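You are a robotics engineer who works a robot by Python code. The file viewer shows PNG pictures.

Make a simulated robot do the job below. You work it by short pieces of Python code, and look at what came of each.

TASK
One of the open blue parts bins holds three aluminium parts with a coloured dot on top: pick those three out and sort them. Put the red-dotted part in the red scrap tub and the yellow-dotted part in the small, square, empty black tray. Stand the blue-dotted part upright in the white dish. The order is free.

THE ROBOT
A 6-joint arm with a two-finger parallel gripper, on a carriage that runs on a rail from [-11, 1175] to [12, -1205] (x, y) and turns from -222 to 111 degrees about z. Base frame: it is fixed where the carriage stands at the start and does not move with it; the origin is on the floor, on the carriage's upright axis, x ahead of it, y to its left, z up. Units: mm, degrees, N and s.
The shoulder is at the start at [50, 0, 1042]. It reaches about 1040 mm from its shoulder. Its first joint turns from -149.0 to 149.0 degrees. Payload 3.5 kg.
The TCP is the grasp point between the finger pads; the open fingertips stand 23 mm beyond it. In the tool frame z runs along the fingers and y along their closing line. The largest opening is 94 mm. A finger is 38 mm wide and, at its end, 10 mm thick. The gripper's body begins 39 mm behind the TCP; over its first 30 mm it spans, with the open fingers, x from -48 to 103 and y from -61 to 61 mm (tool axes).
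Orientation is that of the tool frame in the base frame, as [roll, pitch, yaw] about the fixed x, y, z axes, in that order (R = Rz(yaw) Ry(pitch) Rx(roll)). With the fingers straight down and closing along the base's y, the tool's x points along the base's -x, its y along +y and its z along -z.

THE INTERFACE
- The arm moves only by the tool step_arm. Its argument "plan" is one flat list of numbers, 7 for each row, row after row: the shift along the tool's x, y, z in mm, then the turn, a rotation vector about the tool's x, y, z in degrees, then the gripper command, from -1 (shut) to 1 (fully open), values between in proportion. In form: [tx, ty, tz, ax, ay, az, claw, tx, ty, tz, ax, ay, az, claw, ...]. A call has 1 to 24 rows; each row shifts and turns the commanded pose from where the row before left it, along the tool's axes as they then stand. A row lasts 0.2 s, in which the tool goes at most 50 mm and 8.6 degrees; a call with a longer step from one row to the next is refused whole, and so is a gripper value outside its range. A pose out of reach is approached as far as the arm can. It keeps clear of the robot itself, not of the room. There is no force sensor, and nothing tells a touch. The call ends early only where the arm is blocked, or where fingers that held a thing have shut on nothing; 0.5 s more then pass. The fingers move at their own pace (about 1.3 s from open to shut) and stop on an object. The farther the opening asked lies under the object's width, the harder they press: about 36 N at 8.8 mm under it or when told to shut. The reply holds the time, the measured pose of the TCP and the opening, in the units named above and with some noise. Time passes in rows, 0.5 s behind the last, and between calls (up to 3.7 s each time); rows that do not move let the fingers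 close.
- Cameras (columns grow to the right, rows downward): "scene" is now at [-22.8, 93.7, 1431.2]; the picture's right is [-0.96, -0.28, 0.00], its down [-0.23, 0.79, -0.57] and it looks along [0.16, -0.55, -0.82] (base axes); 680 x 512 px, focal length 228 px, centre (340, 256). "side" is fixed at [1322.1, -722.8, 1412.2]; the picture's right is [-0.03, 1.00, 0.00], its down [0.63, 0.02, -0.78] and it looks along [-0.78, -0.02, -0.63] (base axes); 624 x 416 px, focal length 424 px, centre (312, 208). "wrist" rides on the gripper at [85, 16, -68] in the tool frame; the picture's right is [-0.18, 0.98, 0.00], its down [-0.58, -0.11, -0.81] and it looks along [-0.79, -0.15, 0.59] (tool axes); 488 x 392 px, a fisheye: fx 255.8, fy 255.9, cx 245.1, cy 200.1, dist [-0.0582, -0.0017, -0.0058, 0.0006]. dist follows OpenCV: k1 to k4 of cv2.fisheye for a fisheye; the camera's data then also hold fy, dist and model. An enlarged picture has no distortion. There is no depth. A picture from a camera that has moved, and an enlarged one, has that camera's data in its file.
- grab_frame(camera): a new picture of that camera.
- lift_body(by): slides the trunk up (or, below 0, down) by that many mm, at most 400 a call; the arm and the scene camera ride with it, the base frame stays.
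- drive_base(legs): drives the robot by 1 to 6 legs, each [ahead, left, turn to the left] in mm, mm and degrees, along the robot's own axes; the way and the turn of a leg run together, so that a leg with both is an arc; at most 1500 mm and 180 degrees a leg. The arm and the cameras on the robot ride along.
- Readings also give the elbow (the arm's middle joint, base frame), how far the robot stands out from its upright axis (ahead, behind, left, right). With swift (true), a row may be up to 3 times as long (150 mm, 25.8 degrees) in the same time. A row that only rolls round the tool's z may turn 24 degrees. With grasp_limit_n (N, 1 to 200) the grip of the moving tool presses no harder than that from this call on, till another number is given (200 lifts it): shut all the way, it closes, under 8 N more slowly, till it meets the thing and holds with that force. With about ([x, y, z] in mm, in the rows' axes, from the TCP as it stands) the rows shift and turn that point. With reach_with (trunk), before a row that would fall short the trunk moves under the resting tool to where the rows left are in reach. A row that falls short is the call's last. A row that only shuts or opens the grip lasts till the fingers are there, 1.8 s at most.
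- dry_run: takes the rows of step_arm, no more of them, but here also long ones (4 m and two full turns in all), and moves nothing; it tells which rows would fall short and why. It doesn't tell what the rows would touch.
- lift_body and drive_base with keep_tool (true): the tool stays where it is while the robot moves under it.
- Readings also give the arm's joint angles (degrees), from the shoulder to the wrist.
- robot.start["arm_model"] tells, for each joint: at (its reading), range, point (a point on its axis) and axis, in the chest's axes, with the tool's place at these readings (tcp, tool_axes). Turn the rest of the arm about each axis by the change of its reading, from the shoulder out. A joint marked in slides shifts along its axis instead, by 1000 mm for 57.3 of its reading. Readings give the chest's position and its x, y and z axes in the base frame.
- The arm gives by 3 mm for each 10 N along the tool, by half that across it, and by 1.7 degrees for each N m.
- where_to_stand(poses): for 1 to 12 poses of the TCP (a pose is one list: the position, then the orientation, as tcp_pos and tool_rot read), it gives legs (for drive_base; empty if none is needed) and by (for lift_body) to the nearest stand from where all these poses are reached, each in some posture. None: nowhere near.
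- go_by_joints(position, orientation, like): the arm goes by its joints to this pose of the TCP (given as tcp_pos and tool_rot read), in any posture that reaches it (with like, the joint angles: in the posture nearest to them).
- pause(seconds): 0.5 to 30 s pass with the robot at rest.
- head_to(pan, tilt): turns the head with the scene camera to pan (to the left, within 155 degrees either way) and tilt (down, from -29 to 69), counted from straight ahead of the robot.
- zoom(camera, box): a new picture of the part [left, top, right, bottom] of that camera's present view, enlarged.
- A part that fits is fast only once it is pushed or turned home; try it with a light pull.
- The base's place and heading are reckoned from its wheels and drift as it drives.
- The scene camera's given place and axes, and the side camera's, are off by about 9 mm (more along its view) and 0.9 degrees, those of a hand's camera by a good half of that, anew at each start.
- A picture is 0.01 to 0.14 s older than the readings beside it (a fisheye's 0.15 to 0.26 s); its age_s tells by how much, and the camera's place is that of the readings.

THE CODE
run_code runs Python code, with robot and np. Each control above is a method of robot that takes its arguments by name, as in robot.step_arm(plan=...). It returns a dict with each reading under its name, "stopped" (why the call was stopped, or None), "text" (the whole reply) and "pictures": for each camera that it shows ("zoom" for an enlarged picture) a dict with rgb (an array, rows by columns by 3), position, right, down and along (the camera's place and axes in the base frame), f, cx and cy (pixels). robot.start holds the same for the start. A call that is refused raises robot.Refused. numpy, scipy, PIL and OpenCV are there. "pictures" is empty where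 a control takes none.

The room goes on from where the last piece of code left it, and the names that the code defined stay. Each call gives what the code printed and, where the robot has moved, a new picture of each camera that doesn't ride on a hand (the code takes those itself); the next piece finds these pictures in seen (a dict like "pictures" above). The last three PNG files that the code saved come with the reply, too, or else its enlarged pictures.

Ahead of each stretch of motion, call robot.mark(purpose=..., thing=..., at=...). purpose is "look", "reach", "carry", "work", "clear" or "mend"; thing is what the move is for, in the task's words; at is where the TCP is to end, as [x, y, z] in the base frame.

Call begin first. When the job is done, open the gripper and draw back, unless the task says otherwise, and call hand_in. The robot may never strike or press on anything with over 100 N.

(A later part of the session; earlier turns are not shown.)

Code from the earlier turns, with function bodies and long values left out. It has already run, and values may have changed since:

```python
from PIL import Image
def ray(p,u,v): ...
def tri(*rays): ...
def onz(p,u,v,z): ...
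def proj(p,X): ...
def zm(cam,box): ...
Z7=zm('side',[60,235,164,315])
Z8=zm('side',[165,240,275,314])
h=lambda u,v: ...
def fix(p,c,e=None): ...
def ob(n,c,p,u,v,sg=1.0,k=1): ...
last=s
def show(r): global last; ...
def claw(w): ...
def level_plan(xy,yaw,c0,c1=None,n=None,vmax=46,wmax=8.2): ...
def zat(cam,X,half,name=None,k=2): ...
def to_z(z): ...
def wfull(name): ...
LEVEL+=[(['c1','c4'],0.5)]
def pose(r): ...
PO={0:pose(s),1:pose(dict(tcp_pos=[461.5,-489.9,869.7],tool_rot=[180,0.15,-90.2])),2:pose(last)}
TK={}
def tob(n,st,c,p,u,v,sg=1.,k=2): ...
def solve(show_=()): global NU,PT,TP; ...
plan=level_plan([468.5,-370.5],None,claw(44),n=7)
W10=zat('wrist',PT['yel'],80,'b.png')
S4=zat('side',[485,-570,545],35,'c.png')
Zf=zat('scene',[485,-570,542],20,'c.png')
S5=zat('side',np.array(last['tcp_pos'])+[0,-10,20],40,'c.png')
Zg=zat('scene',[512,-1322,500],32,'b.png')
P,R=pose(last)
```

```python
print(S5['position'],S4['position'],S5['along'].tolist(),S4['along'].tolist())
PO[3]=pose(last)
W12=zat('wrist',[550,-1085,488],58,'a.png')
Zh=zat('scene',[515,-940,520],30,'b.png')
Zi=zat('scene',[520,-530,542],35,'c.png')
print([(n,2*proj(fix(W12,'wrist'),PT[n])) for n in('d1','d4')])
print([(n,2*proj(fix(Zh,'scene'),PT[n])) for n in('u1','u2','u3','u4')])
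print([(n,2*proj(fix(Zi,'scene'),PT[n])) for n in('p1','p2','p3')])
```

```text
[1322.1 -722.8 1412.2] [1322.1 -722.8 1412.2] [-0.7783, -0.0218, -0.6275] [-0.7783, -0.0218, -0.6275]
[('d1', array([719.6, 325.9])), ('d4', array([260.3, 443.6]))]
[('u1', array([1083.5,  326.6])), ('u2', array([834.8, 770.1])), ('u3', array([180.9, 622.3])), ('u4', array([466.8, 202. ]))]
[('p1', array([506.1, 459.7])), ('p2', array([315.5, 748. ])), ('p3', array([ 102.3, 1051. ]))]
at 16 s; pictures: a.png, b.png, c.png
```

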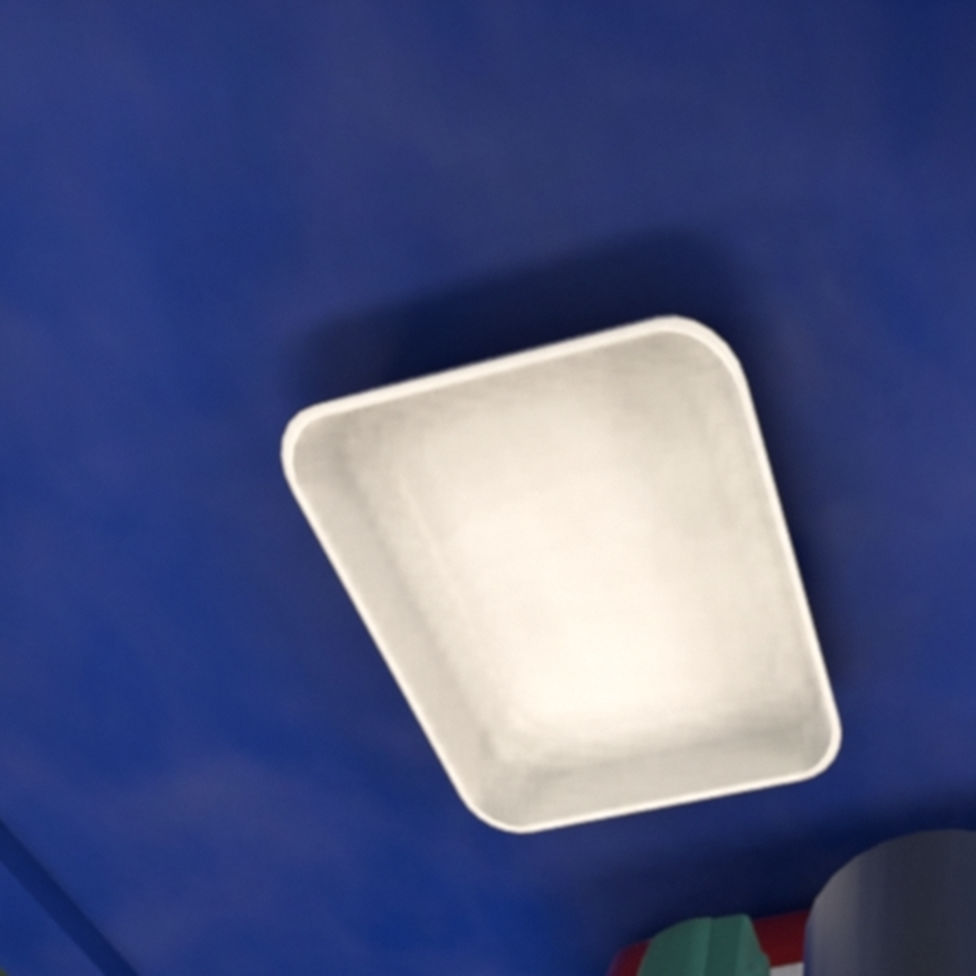

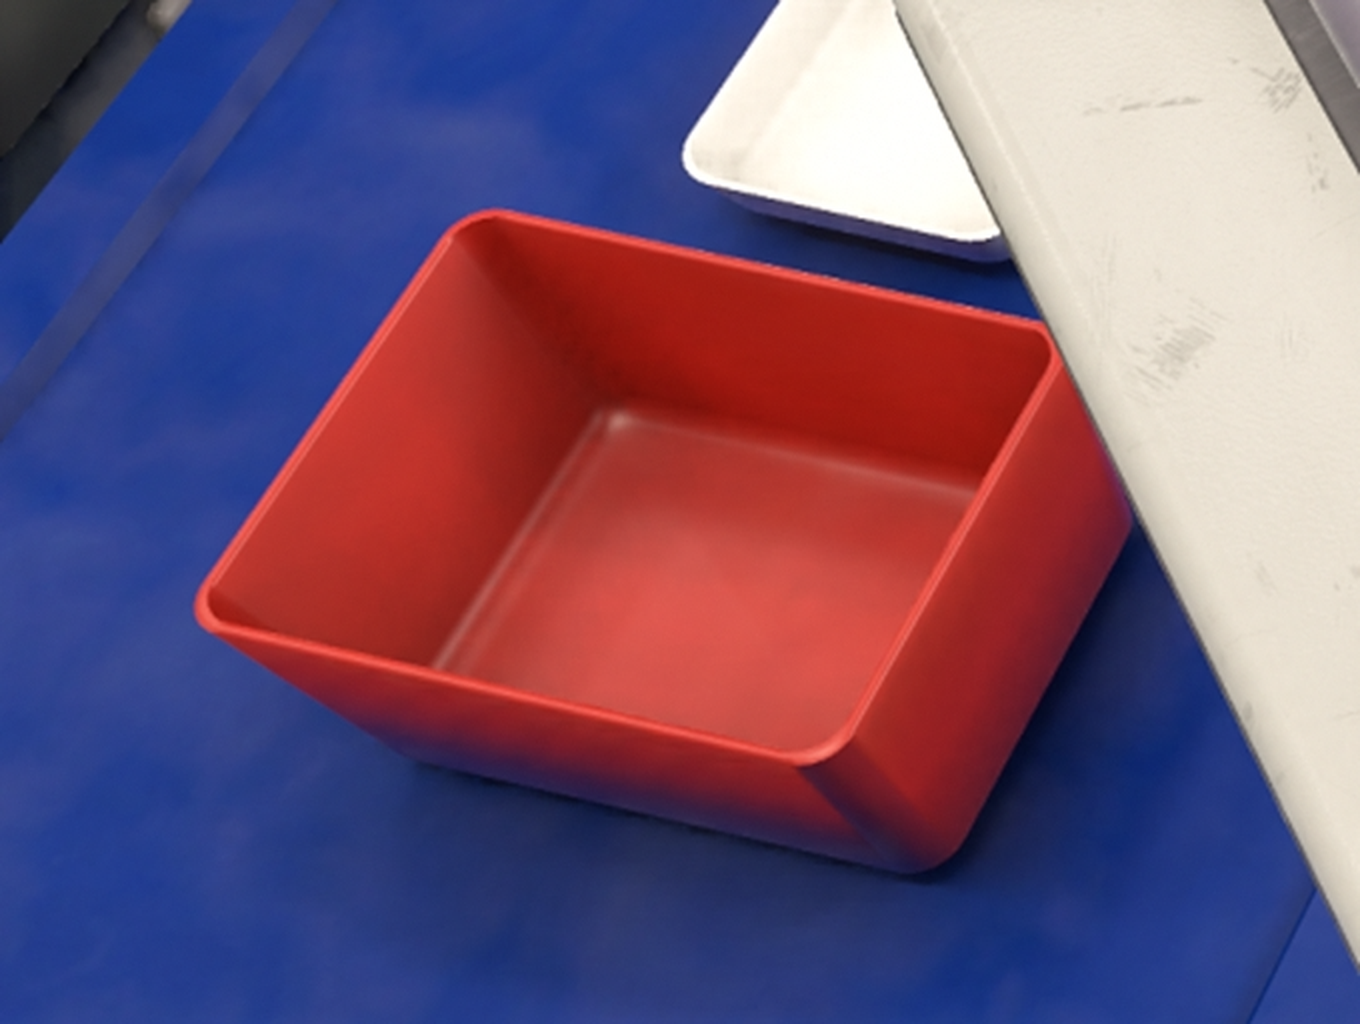

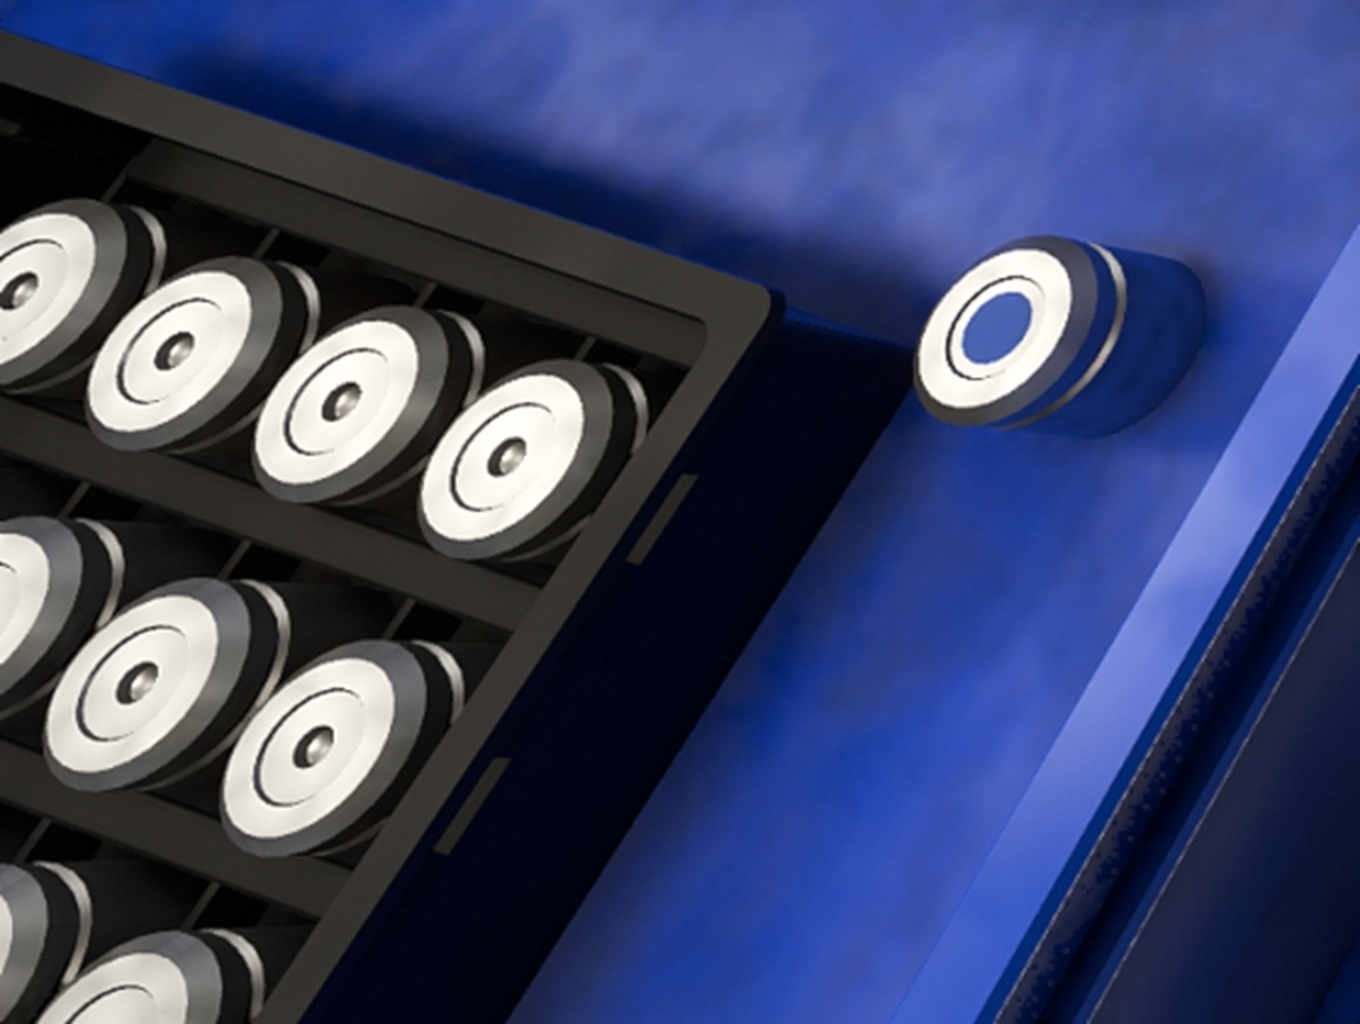

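```python
def corners(edges):
    L=[np.cross([*a,1.],[*b,1.]) for a,b in edges];o=[]
    for i in range(4):
        x=np.cross(L[i],L[(i+1)%4]);o.append(x[:2]/x[2])
    return o
cs=corners([((320,404),(655,317)),((748,385),(839,720)),((530,833),(810,778)),((286,478),(465,803))]);print(cs)
for n,c in zip(('d1','d2','d3','d4'),cs):ob(n,'wrist',W12,*c,1.5,2)
ob('d2','side',Z8,512,412,2,2);ob('d3','side',Z8,447,694,2,2);LEVEL[4]=(['d1','d2','d3','d4'],0.4)
ob('blue2','scene',Zi,998,328,1,2);ob('p1','scene',Zi,506,458,1.5,2);ob('p2','scene',Zi,314,747,1.5,2)
ob('u4','scene',Zh,466,204,2,2);ob('u3','scene',Zh,178,625,2,2);ob('u2','scene',Zh,833,771,2,2)
ob('t4','scene',Zg,621,233,2,2);ob('t1','scene',Zg,1049,386,2,2);ob('c4','scene',Zg,688,514,1.5,2);ob('c1','scene',Zg,783,550,1.5,2)
TK['g']=(np.array([0,-24.8,23.]),np.array([.7,.7,.7]));tob('g',3,'side',S5,668,619,1.5)
solve(('blue2','yel','red','c1','c4','t1','t2','t3','t4','d1','d2','d3','d4','u1','u2','u3','u4'))
q=fix(Z7,'side');zc=PT['c1'][2]
C=[onz(q,u/2,v/2,zc) for u,v in((608,399),(720,416),(647,511),(534,490))];cc=np.mean(C,0)
tc=np.mean([PT[n] for n in('t1','t2','t3','t4')],0);d=PT['t1']+PT['t4']-PT['t2']-PT['t3'];ty=np.degrees(np.arctan2(d[1],d[0]))
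print(cc,tc,ty)
tgt=(cc[:2]+tc[:2])/2
plan=level_plan(tgt,ty,-1,vmax=36)
print(robot.dry_run(plan=plan)['text'])
robot.mark(purpose='carry',thing='yellow-dotted part to the black tray',at=[*map(float,tgt),509])
show(robot.step_arm(plan=plan))
W13=zat('wrist',cc,50)
def bright(p,name,g=0.55,k=2): Image.fromarray(np.uint8(255*(p['rgb']/255.)**g)).resize((p['rgb'].shape[1]*k,p['rgb'].shape[0]*k),Image.LANCZOS).save(name)
bright(W13,'a.png')
print([2*proj(fix(W13,'wrist'),c) for c in C])
S6=zat('side',np.array(last['tcp_pos'])+[0,-10,0],40,'c.png')
```

```text
[array([724.6, 298.9]), array([852.5, 769.7]), array([486.3, 841.6]), array([254.6, 421. ])]
side [4.33, -1.1, -7.96, -0.21, 0.04, 0.44]
scene [2.58, 5.44, 1.1, -0.7, 0.31, 0.69]
wrist [-1.86, 4.85, -8.58, 0.22, 0.46, 0.25]
blue2 [ 487.1 -570.7  542.3] [0.7 0.5 0.8]
yel [ 468.2 -370.4  541.9] [0.6 0.5 0.8]
red [ 467.1 -250.5  542. ] [0.7 0.6 0.9]
c1 [  492.8 -1336.4   483.2] [1.3 1.3 1.5]
c4 [  526.6 -1343.6   483.2] [1.3 1.3 1.5]
t1 [  421.5 -1385.9   519.8] [1.4 1.7 1.5]
t2 [  453.9 -1228.7   520.3] [1.3 1.6 1.5]
t3 [  603.  -1259.1   519.8] [1.3 1.6 1.5]
t4 [  572.1 -1416.5   519.8] [1.4 1.6 1.5]
d1 [  504.3 -1129.3   487.3] [0.9 0.8 1.1]
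d2 [  503.4 -1038.2   487.4] [1.  0.9 1.1]
d3 [  594.5 -1036.4   487.3] [1.  0.9 1.1]
d4 [  595.5 -1128.1   487.2] [0.9 0.8 1.1]
u1 [ 444.  -997.1  536.8] [1.2 1.3 1.2]
u2 [ 440.7 -887.1  536.6] [0.9 0.8 1.1]
u3 [ 589.8 -882.6  536.6] [1.1 0.9 1.1]
u4 [ 593.  -992.1  536.7] [1.1 1.  1.1]
big [] cost 33.6
[  512.1 -1323.7   483.2] [  512.6 -1322.5   519.9] -101.38548676462811
every row is in reach
{'stopped': None, 't': 18.0, 'tcp_pos': [503.2, -1275.5, 685.6], 'tool_rot': [-179.9, -0.1, -99.2], 'gripper_width': 30.5, 'joint angles': [49.9, 0.0, 8.6, 8.6, 0.1, -89.9, -131.3], 'robot x, y, heading': [8.6, -735.2, -0.5], 'chest position': [6.6, -736.2, 858.7]}
[array([633.2,  92.3]), array([694.9, 501.2]), array([413.8, 552.4]), array([321.9, 152. ])]
at 18 s; pictures: scene, side, a.png, c.png
```

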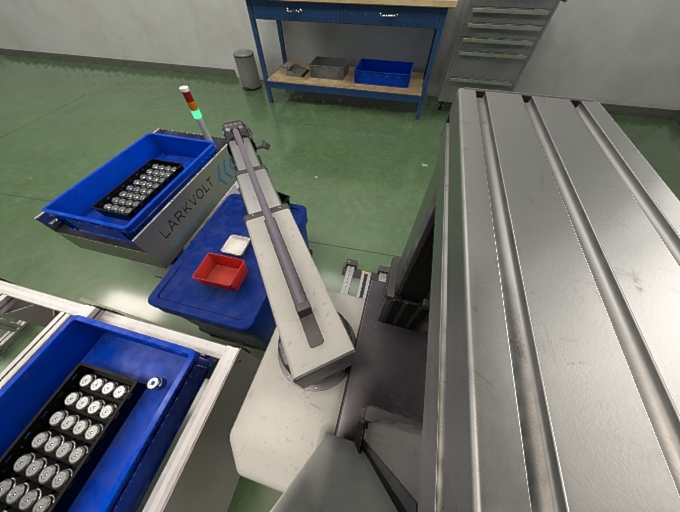

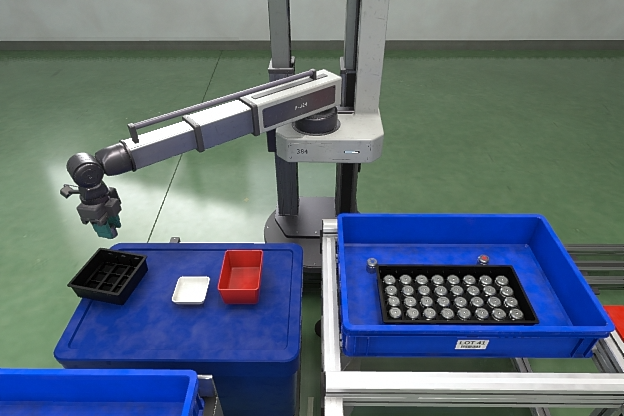

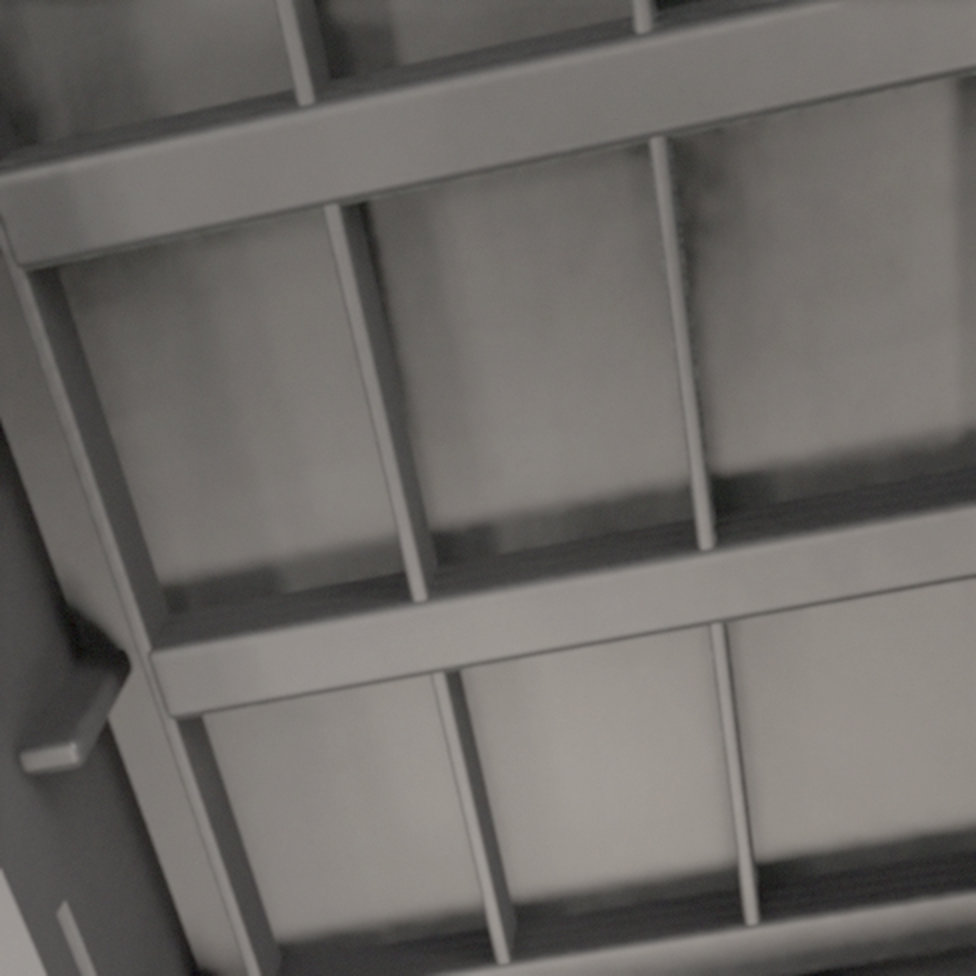

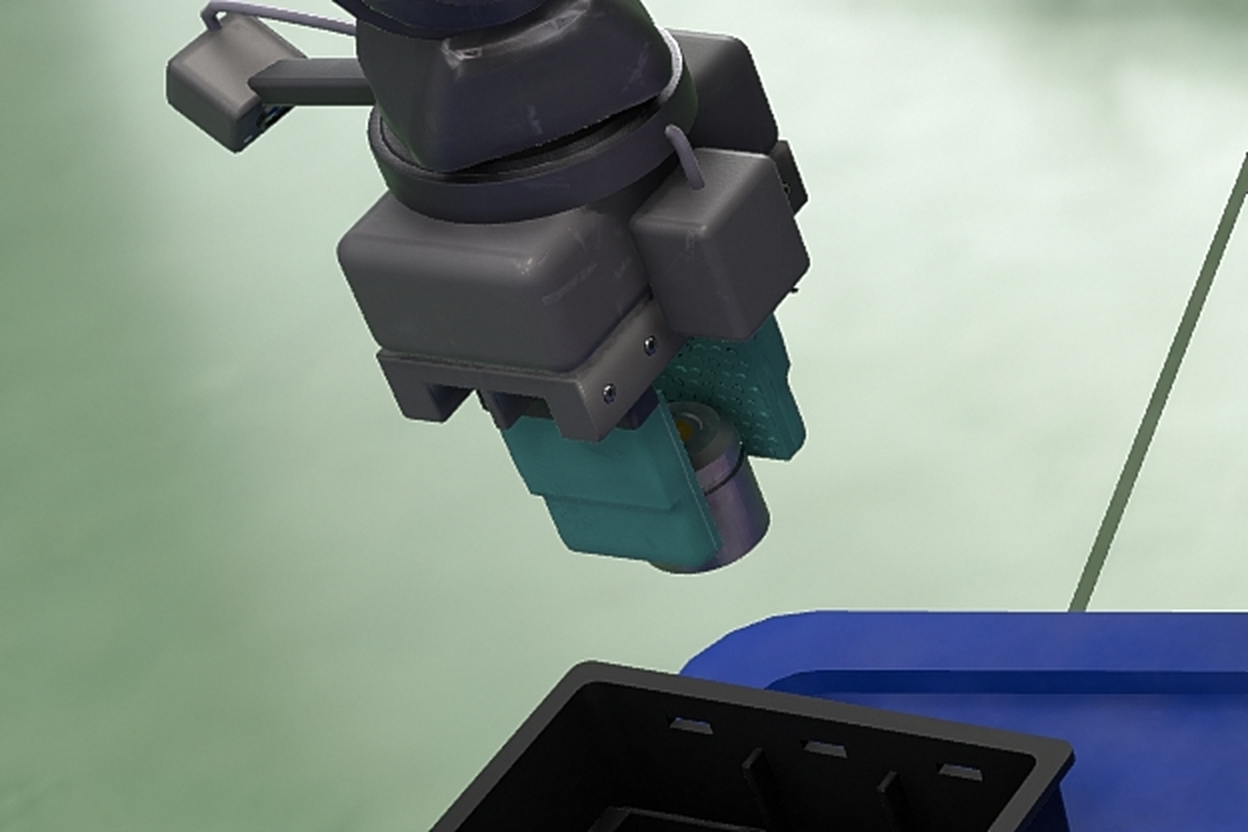

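```python
print(last['text']);print(np.array(plan).reshape(-1,7));print(W13['position'],W13['age_s'])
r=robot.grab_frame(camera='side');print(r['text'])
```

```text
t: 18.0
tcp_pos: [503.2, -1275.5, 685.6]
tool_rot: [-179.9, -0.1, -99.2]
gripper_width: 30.5
joint angles: [49.9, 0.0, 8.6, 8.6, 0.1, -89.9, -131.3]
elbow: [436.7, -1196.4, 856.0]
out of reach, approached as far as the arm can: row 7 (row 7: the arm can't take that pose from this posture; short by 21.0 mm and 1.0 degrees)
joints allow a turn about the tool's z of: [300.0, -40.0]
trunk travel left (down, up): [-383.0, 587.0]
robot x, y, heading: [8.6, -735.2, -0.5]
stands out: [553.0, 218.0, 2122.0, 682.0]
chest position: [6.6, -736.2, 858.7]
chest axes: [[0.9999, -0.0102, 0.0], [0.0102, 0.9999, 0.0], [0.0, 0.0, 1.0]]
head pan, tilt: [-73.7, 54.9]
[[  7.7  -1.5   0.    0.    0.    0.4  -1. ]
 [ 18.6  -3.9   0.    0.    0.    1.   -1. ]
 [ 29.5  -6.6   0.    0.    0.    1.5  -1. ]
 [ 32.5  -8.2   0.    0.    0.    1.7  -1. ]
 [ 32.3  -9.2   0.    0.    0.    1.7  -1. ]
 [ 32.  -10.2   0.    0.    0.    1.7  -1. ]
 [ 28.5 -10.    0.    0.    0.    1.5  -1. ]
 [ 17.8  -6.8   0.    0.    0.    1.   -1. ]
 [  7.3  -2.9   0.    0.    0.    0.4  -1. ]]
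[  473.4 -1356.9   753.7] 0.205
taken
at 18 s; pictures: none, as the robot has not moved
```

```python
PO[4]=pose(last)
q=fix(W13,'wrist');uv=((650,138),(699,549),(427,599),(340,205))
Cw=[onz(q,u/2,v/2,zc) for u,v in uv];print(Cw,np.mean(Cw,0),[np.linalg.norm(Cw[i]-Cw[i-1]).round(1) for i in range(4)])
print('finger in side',2*proj(fix(S6,'side'),PO[4][0]+PO[4][1]@TP['g']))
for n,c in zip(('c1','c2','c3','c4'),uv):ob(n,'wrist',W13,*c,2,2)
ob('c2','side',Z7,720,416,2,2);ob('c3','side',Z7,647,511,2,2);LEVEL[5]=(['c1','c2','c3','c4'],0.4)
tob('g',4,'side',S6,632,560,1.5)
TK['yd']=(np.array([0,0,3.5]),np.array([3,.5,3]));tob('yd',4,'side',S6,670,427,3)
W14=zat('wrist',PO[4][0]-[0,0,4],80,'b.png')
solve(('blue2','yel','c1','c2','c3','c4','t1','d1'));print(TP)
Wf=wfull('a.png')
```

```text
[array([  491.5, -1333.4,   483.2]), array([  498.9, -1298.3,   483.2]), array([  533.4, -1305.3,   483.2]), array([  526. , -1340.3,   483.2])] [  512.5 -1319.3   483.2] [np.float64(35.2), np.float64(35.8), np.float64(35.2), np.float64(35.7)]
finger in side [641.7 556.5]
side [2.18, -0.86, -6.27, -0.2, 0.17, 0.48]
scene [2.44, 6.11, 1.97, -0.67, 0.29, 0.71]
wrist [-1.99, 4.77, -8.56, 0.22, 0.47, 0.23]
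blue2 [ 487.2 -570.7  542.3] [0.7 0.5 0.8]
yel [ 468.3 -370.4  541.8] [0.6 0.5 0.8]
c1 [  491.9 -1334.4   484.8] [0.8 0.8 1.1]
c2 [  499.1 -1299.6   485. ] [0.9 0.8 1.1]
c3 [  533.4 -1306.7   485. ] [0.9 0.8 1.1]
c4 [  526.  -1341.2   484.9] [0.8 0.8 1.1]
t1 [  421.1 -1383.9   520.9] [1.1 1.5 1.4]
d1 [  504.  -1128.7   487.8] [0.8 0.7 1. ]
big [] cost 39.6
{'b1': array([  9.9, -38. , -30.7]), 'b2': array([ -9.8, -39.1, -31.9]), 'g': array([  0.4, -25.5,  23.2]), 'tb': array([-17.2, -25.5,  22. ]), 'tl': array([ 18.5, -25.6,  21.8]), 'tr': array([18.2, 25.8, 21.9]), 'yd': array([-0.5,  0.1,  2. ])}
at 18 s; pictures: b.png, a.png
```

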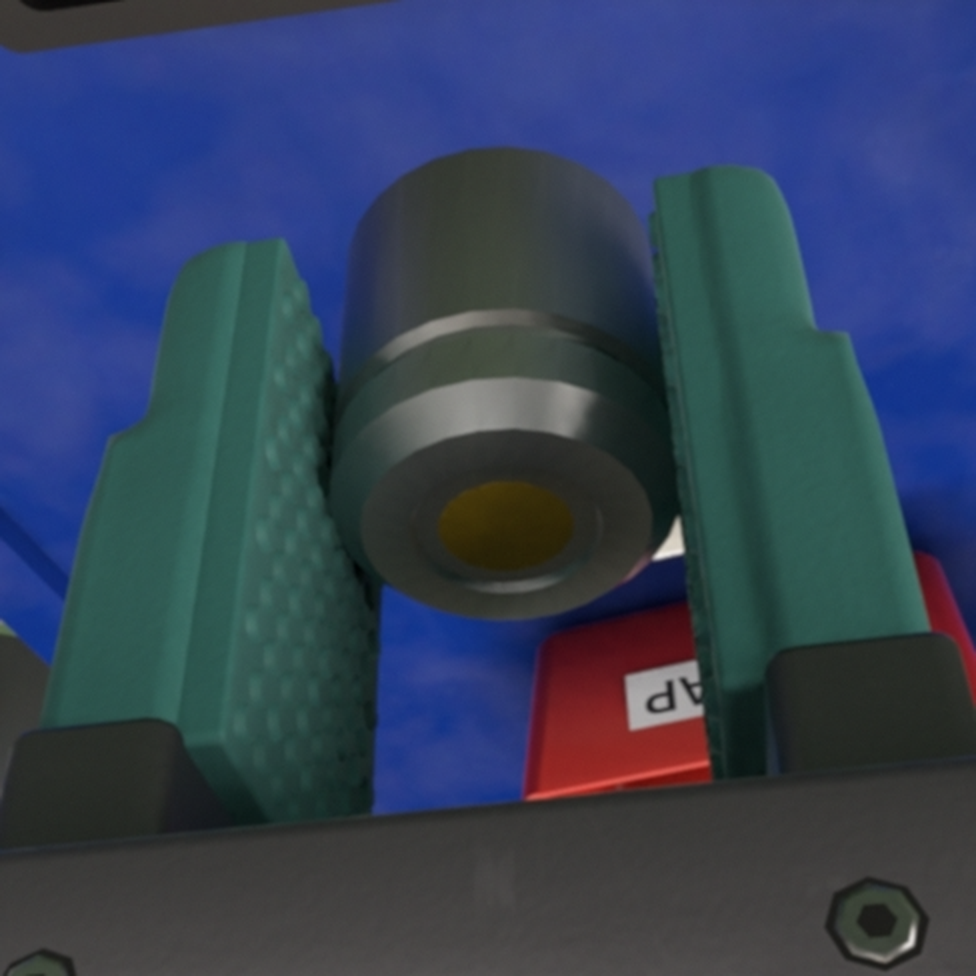

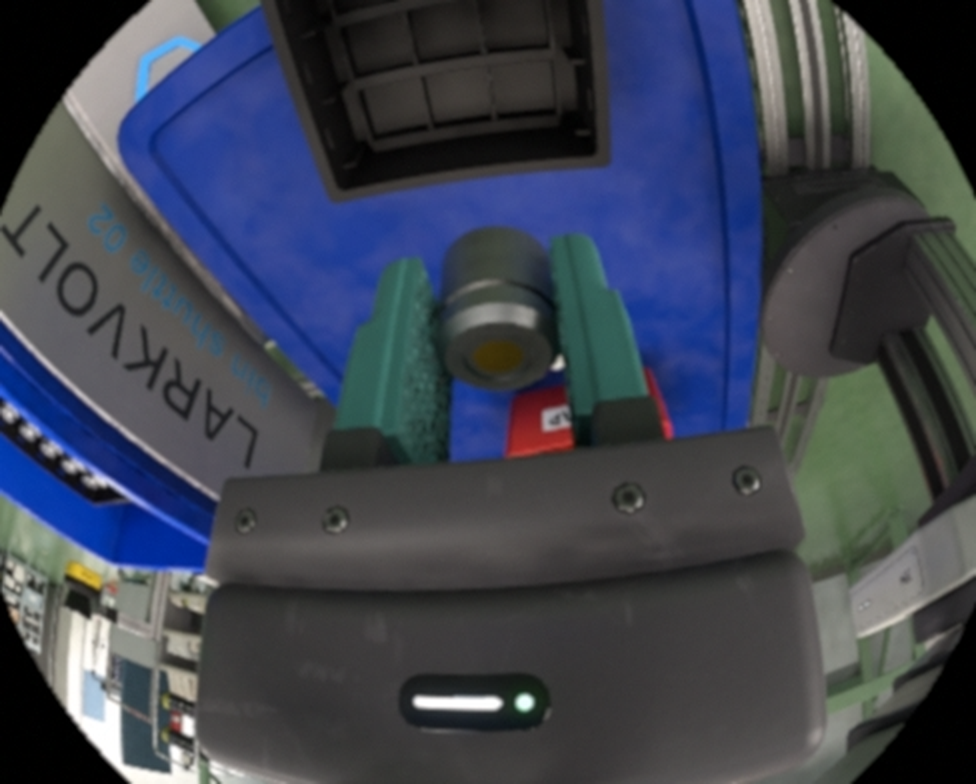

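```python
robot.mark(purpose='carry',thing='yellow-dotted part to the black tray',at=[512.4,-1320.5,510])
show(robot.step_arm(plan=level_plan([512.4,-1320.5],-101.6,-1,n=4)))
if np.linalg.norm(np.array(last['tcp_pos'][:2])-[512.4,-1320.5])<8:
    to_z(534)
cc=np.mean([PT[n] for n in('c1','c2','c3','c4')],0)
W15=zat('wrist',cc+[0,0,10],65);bright(W15,'a.png')
print([2*proj(fix(W15,'wrist'),PT[n]) for n in('c1','c2','c3','c4')])
S7=zat('side',cc+[0,0,15],35);bright(S7,'c.png',0.6)
```

```text
{'stopped': None, 't': 18.7, 'tcp_pos': [505.1, -1287.8, 685.2], 'tool_rot': [-179.9, 0.0, -99.6], 'gripper_width': 30.5, 'joint angles': [50.5, 0.0, 8.9, 8.9, 0.1, -89.9, -131.3], 'robot x, y, heading': [8.6, -735.3, -0.5], 'chest position': [6.6, -736.2, 858.7]}
[array([610.5, 244.6]), array([642.9, 527.6]), array([444. , 564.4]), array([386.8, 292.6])]
at 19 s; pictures: scene, side, a.png, c.png
```

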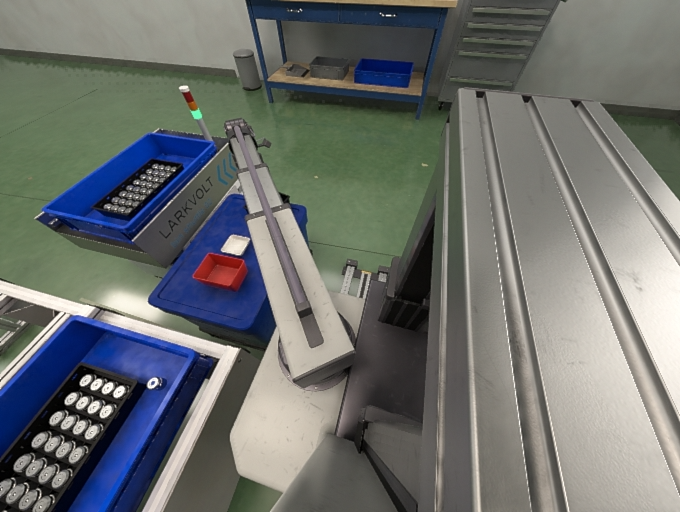

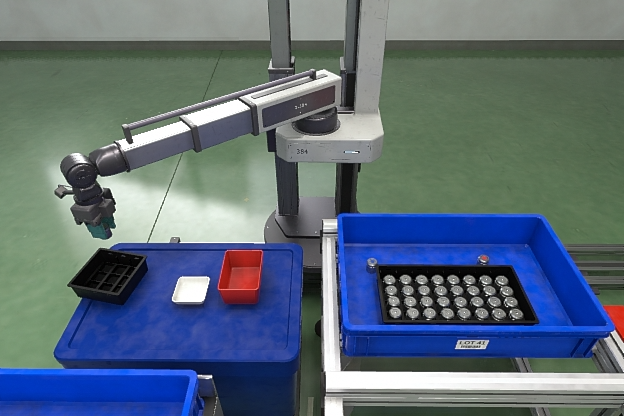

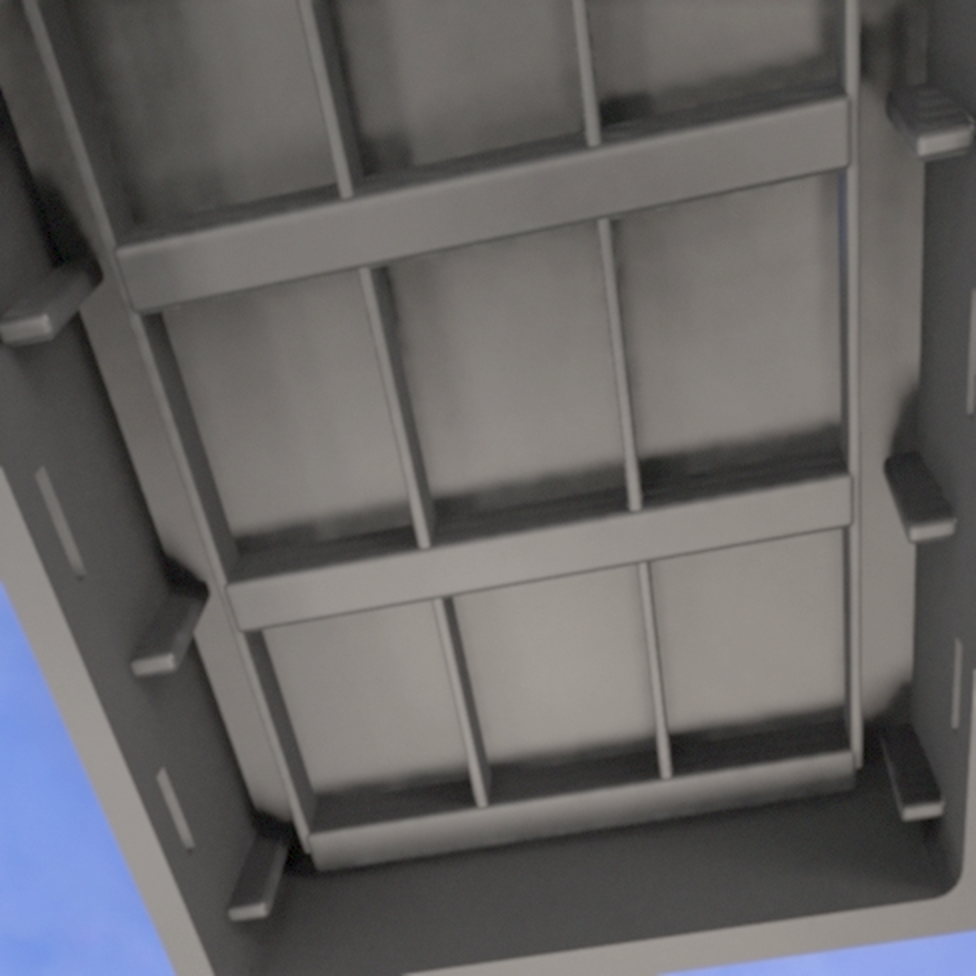

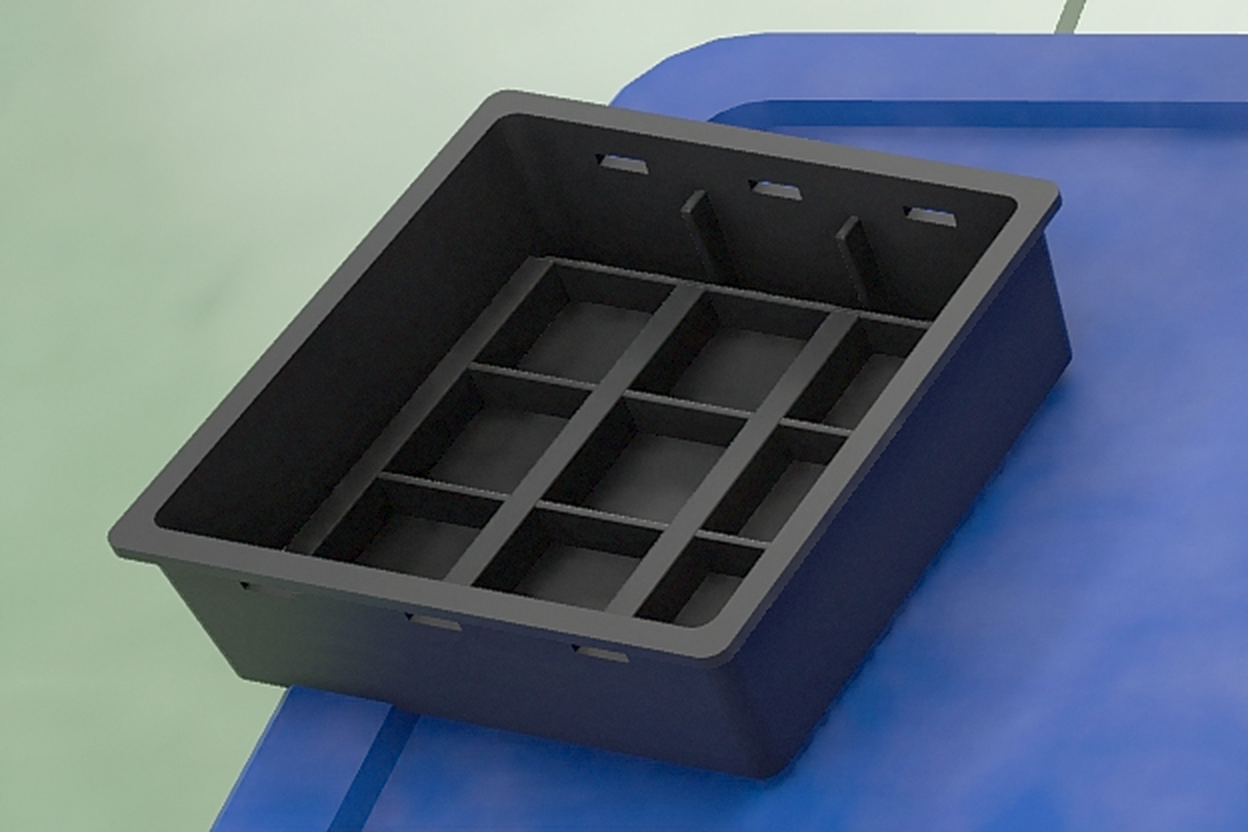

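```python
print(last['text'])
for n in (1,2,4,8):
    print(n,robot.dry_run(plan=level_plan([512.4,-1320.5],-101.6,-1,n=n))['text'])
for xy in ([530,-1350],[560,-1400],[600,-1450]):
    print(xy,robot.dry_run(plan=level_plan(xy,None,-1,n=8))['text'])
q=fix(W15,'wrist');uv=((598,221),(628,511),(430,547),(371,268))
Cw=[onz(q,u/2,v/2,484.5) for u,v in uv];print(np.mean(Cw,0),W15['position'],W15['age_s'])
```

```text
t: 18.7
tcp_pos: [505.1, -1287.8, 685.2]
tool_rot: [-179.9, 0.0, -99.6]
gripper_width: 30.5
joint angles: [50.5, 0.0, 8.9, 8.9, 0.1, -89.9, -131.3]
elbow: [442.5, -1211.0, 859.8]
out of reach, approached as far as the arm can: row 2 (row 2: the arm can't take that pose from this posture; short by 8.0 mm and 0.0 degrees)
joints allow a turn about the tool's z of: [300.0, -40.0]
trunk travel left (down, up): [-383.0, 587.0]
robot x, y, heading: [8.6, -735.3, -0.5]
stands out: [555.0, 219.0, 2122.0, 682.0]
chest position: [6.6, -736.2, 858.7]
chest axes: [[0.9999, -0.0102, 0.0], [0.0102, 0.9999, 0.0], [0.0, 0.0, 1.0]]
head pan, tilt: [-73.7, 54.9]
1 every row is in reach
2 every row is in reach
4 every row is in reach
8 every row is in reach
[530, -1350] every row is in reach
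[560, -1400] every row is in reach
[600, -1450] would fall short: row 7, 8 (row 7: joint 2, 3 at its end (1 is at the shoulder); short by 21.0 mm and 0.0 degrees; no clear posture reaches the last pose from here; with reach_with the robot looks for a place from which the rows are in reach)
[  513.8 -1323.5   484.5] [  475.6 -1371.4   754.4] 0.207
at 19 s; pictures: scene, side
```

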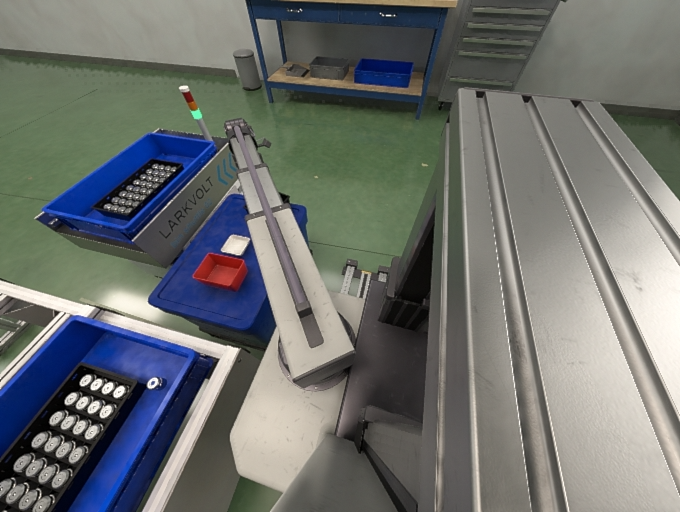

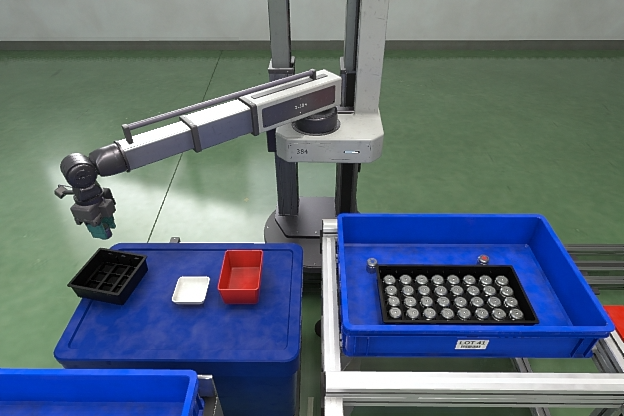

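```python
def ok(row): return 'every row' in robot.dry_run(plan=[float(v) for v in row])['text']
def window(dx,dy,az=0,c=-1,it=8):
    out=[]
    for sgn in(-1,1):
        lo,hi=0,8
        for _ in range(it):
            m=(lo+hi)/2
            if ok([dx,dy,sgn*m,0,0,az,c]):lo=m
            else:hi=m
        out.append(sgn*(lo+hi)/2)
    return out
import time;t0=time.time()
for d in((0,0),(33,0),(150,0),(-200,0),(0,-150),(0,200)):
    w=window(*d);print(d,np.round(w,3).tolist(),round(np.mean(w),3),time.time()-t0)
```

```text
(0, 0) [-2.859, 3.141] 0.141 3.68424391746521
(33, 0) [-2.047, 2.953] 0.453 7.707263231277466
(150, 0) [-3.266, 1.734] -0.766 11.86021089553833
(-200, 0) [-3.047, 1.141] -0.953 15.869024276733398
(0, -150) [-3.141, 1.859] -0.641 20.130356311798096
(0, 200) [-3.266, 0.953] -1.156 24.137428522109985
at 19 s; pictures: scene, side
```

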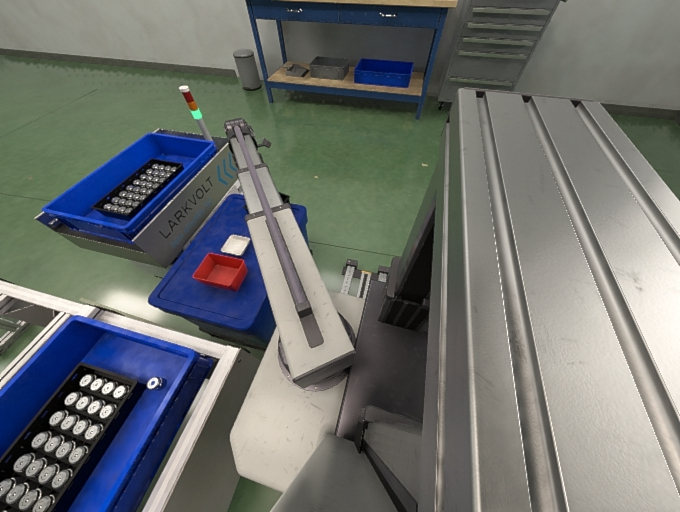

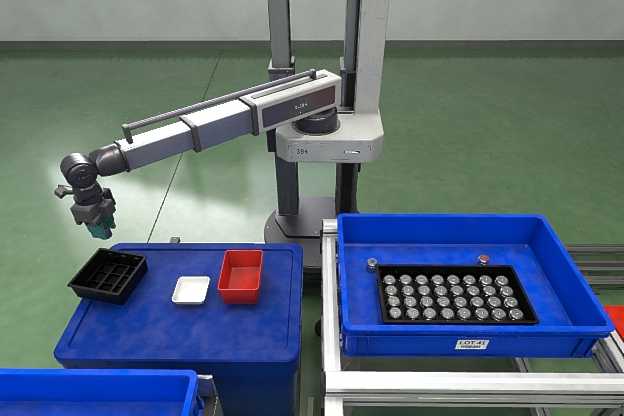

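```python
def withz(plan,dz):
    a=np.array(plan).reshape(-1,7);w=np.linalg.norm(a[:,:2],axis=1);a[:,2]+=dz*w/w.sum();return a.ravel().tolist()
zs=np.arange(-3.2,3.3,0.2)
for xy,n in(([513,-1321.5],4),([513,-1321.5],1),([560,-1400],8),([471,-1112],10)):
    pl=level_plan(xy,-101.6,-1,n=n)
    print(xy,n,''.join('.' if ok(withz(pl,z)) else 'X' for z in zs))
pl=level_plan([513,-1321.5],-101.6,-1,n=4)
for z in(-2.6,-1.4,1.4,2.6):print(z,robot.dry_run(plan=withz(pl,z))['text'])
```

```text
[513, -1321.5] 4 XX.........................XXXXXX
[513, -1321.5] 1 XXXXXX.........................XX
[560, -1400] 8 .....................XXXXXXXXXXXX
[471, -1112] 10 XXXX......................XXXXXXX
-2.6 every row is in reach
-1.4 every row is in reach
1.4 every row is in reach
2.6 would fall short: row 3 (row 3: the arm can't take that pose from this posture; short by 12.0 mm and 1.0 degrees; no clear posture reaches the last pose from here; with reach_with the robot looks for a place from which the rows are in reach)
at 19 s; pictures: scene, side
```

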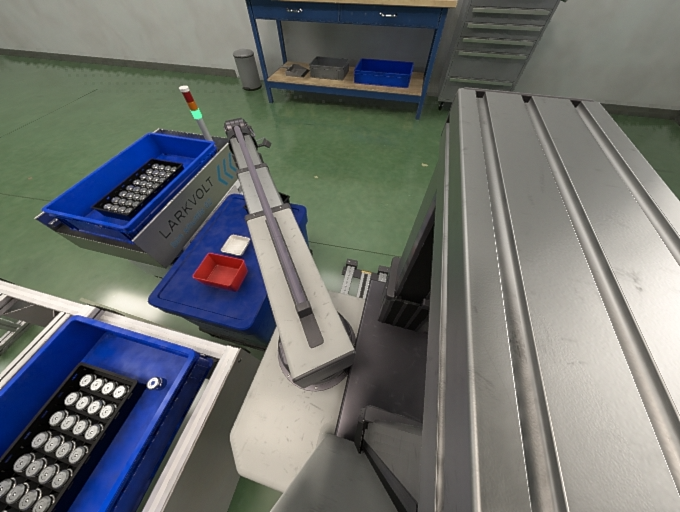

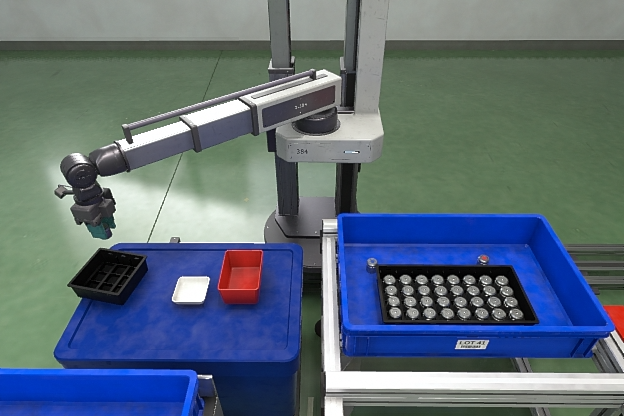

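```python
robot.mark(purpose='carry',thing='yellow-dotted part to the black tray',at=[512.6,-1321,510])
to_z(535)
PO[5]=pose(last)
W16=zat('wrist',cc+[0,8,5],65);bright(W16,'a.png')
print([2*proj(fix(W16,'wrist'),PT[n]) for n in('c1','c2','c3','c4')],W16['position'])
S8=zat('side',cc+[0,15,15],35);bright(S8,'c.png',0.6)
print('finger in side',2*proj(fix(S8,'side'),PO[5][0]+PO[5][1]@TP['g']))
```

```text
{'stopped': None, 't': 20.8, 'tcp_pos': [505.4, -1288.8, 534.9], 'tool_rot': [-179.9, 0.0, -99.6], 'gripper_width': 30.5, 'joint angles': [50.5, 0.0, 8.9, 8.9, 0.1, -89.9, -131.4], 'robot x, y, heading': [8.6, -735.3, -0.5], 'chest position': [6.5, -734.5, 706.0]}
[array([651.5, 237.9]), array([710.2, 636.4]), array([377.1, 683.2]), array([242.5, 311.3])] [  474.5 -1370.    603. ]
finger in side [638.7 442.3]
at 21 s; pictures: scene, side, a.png, c.png
```

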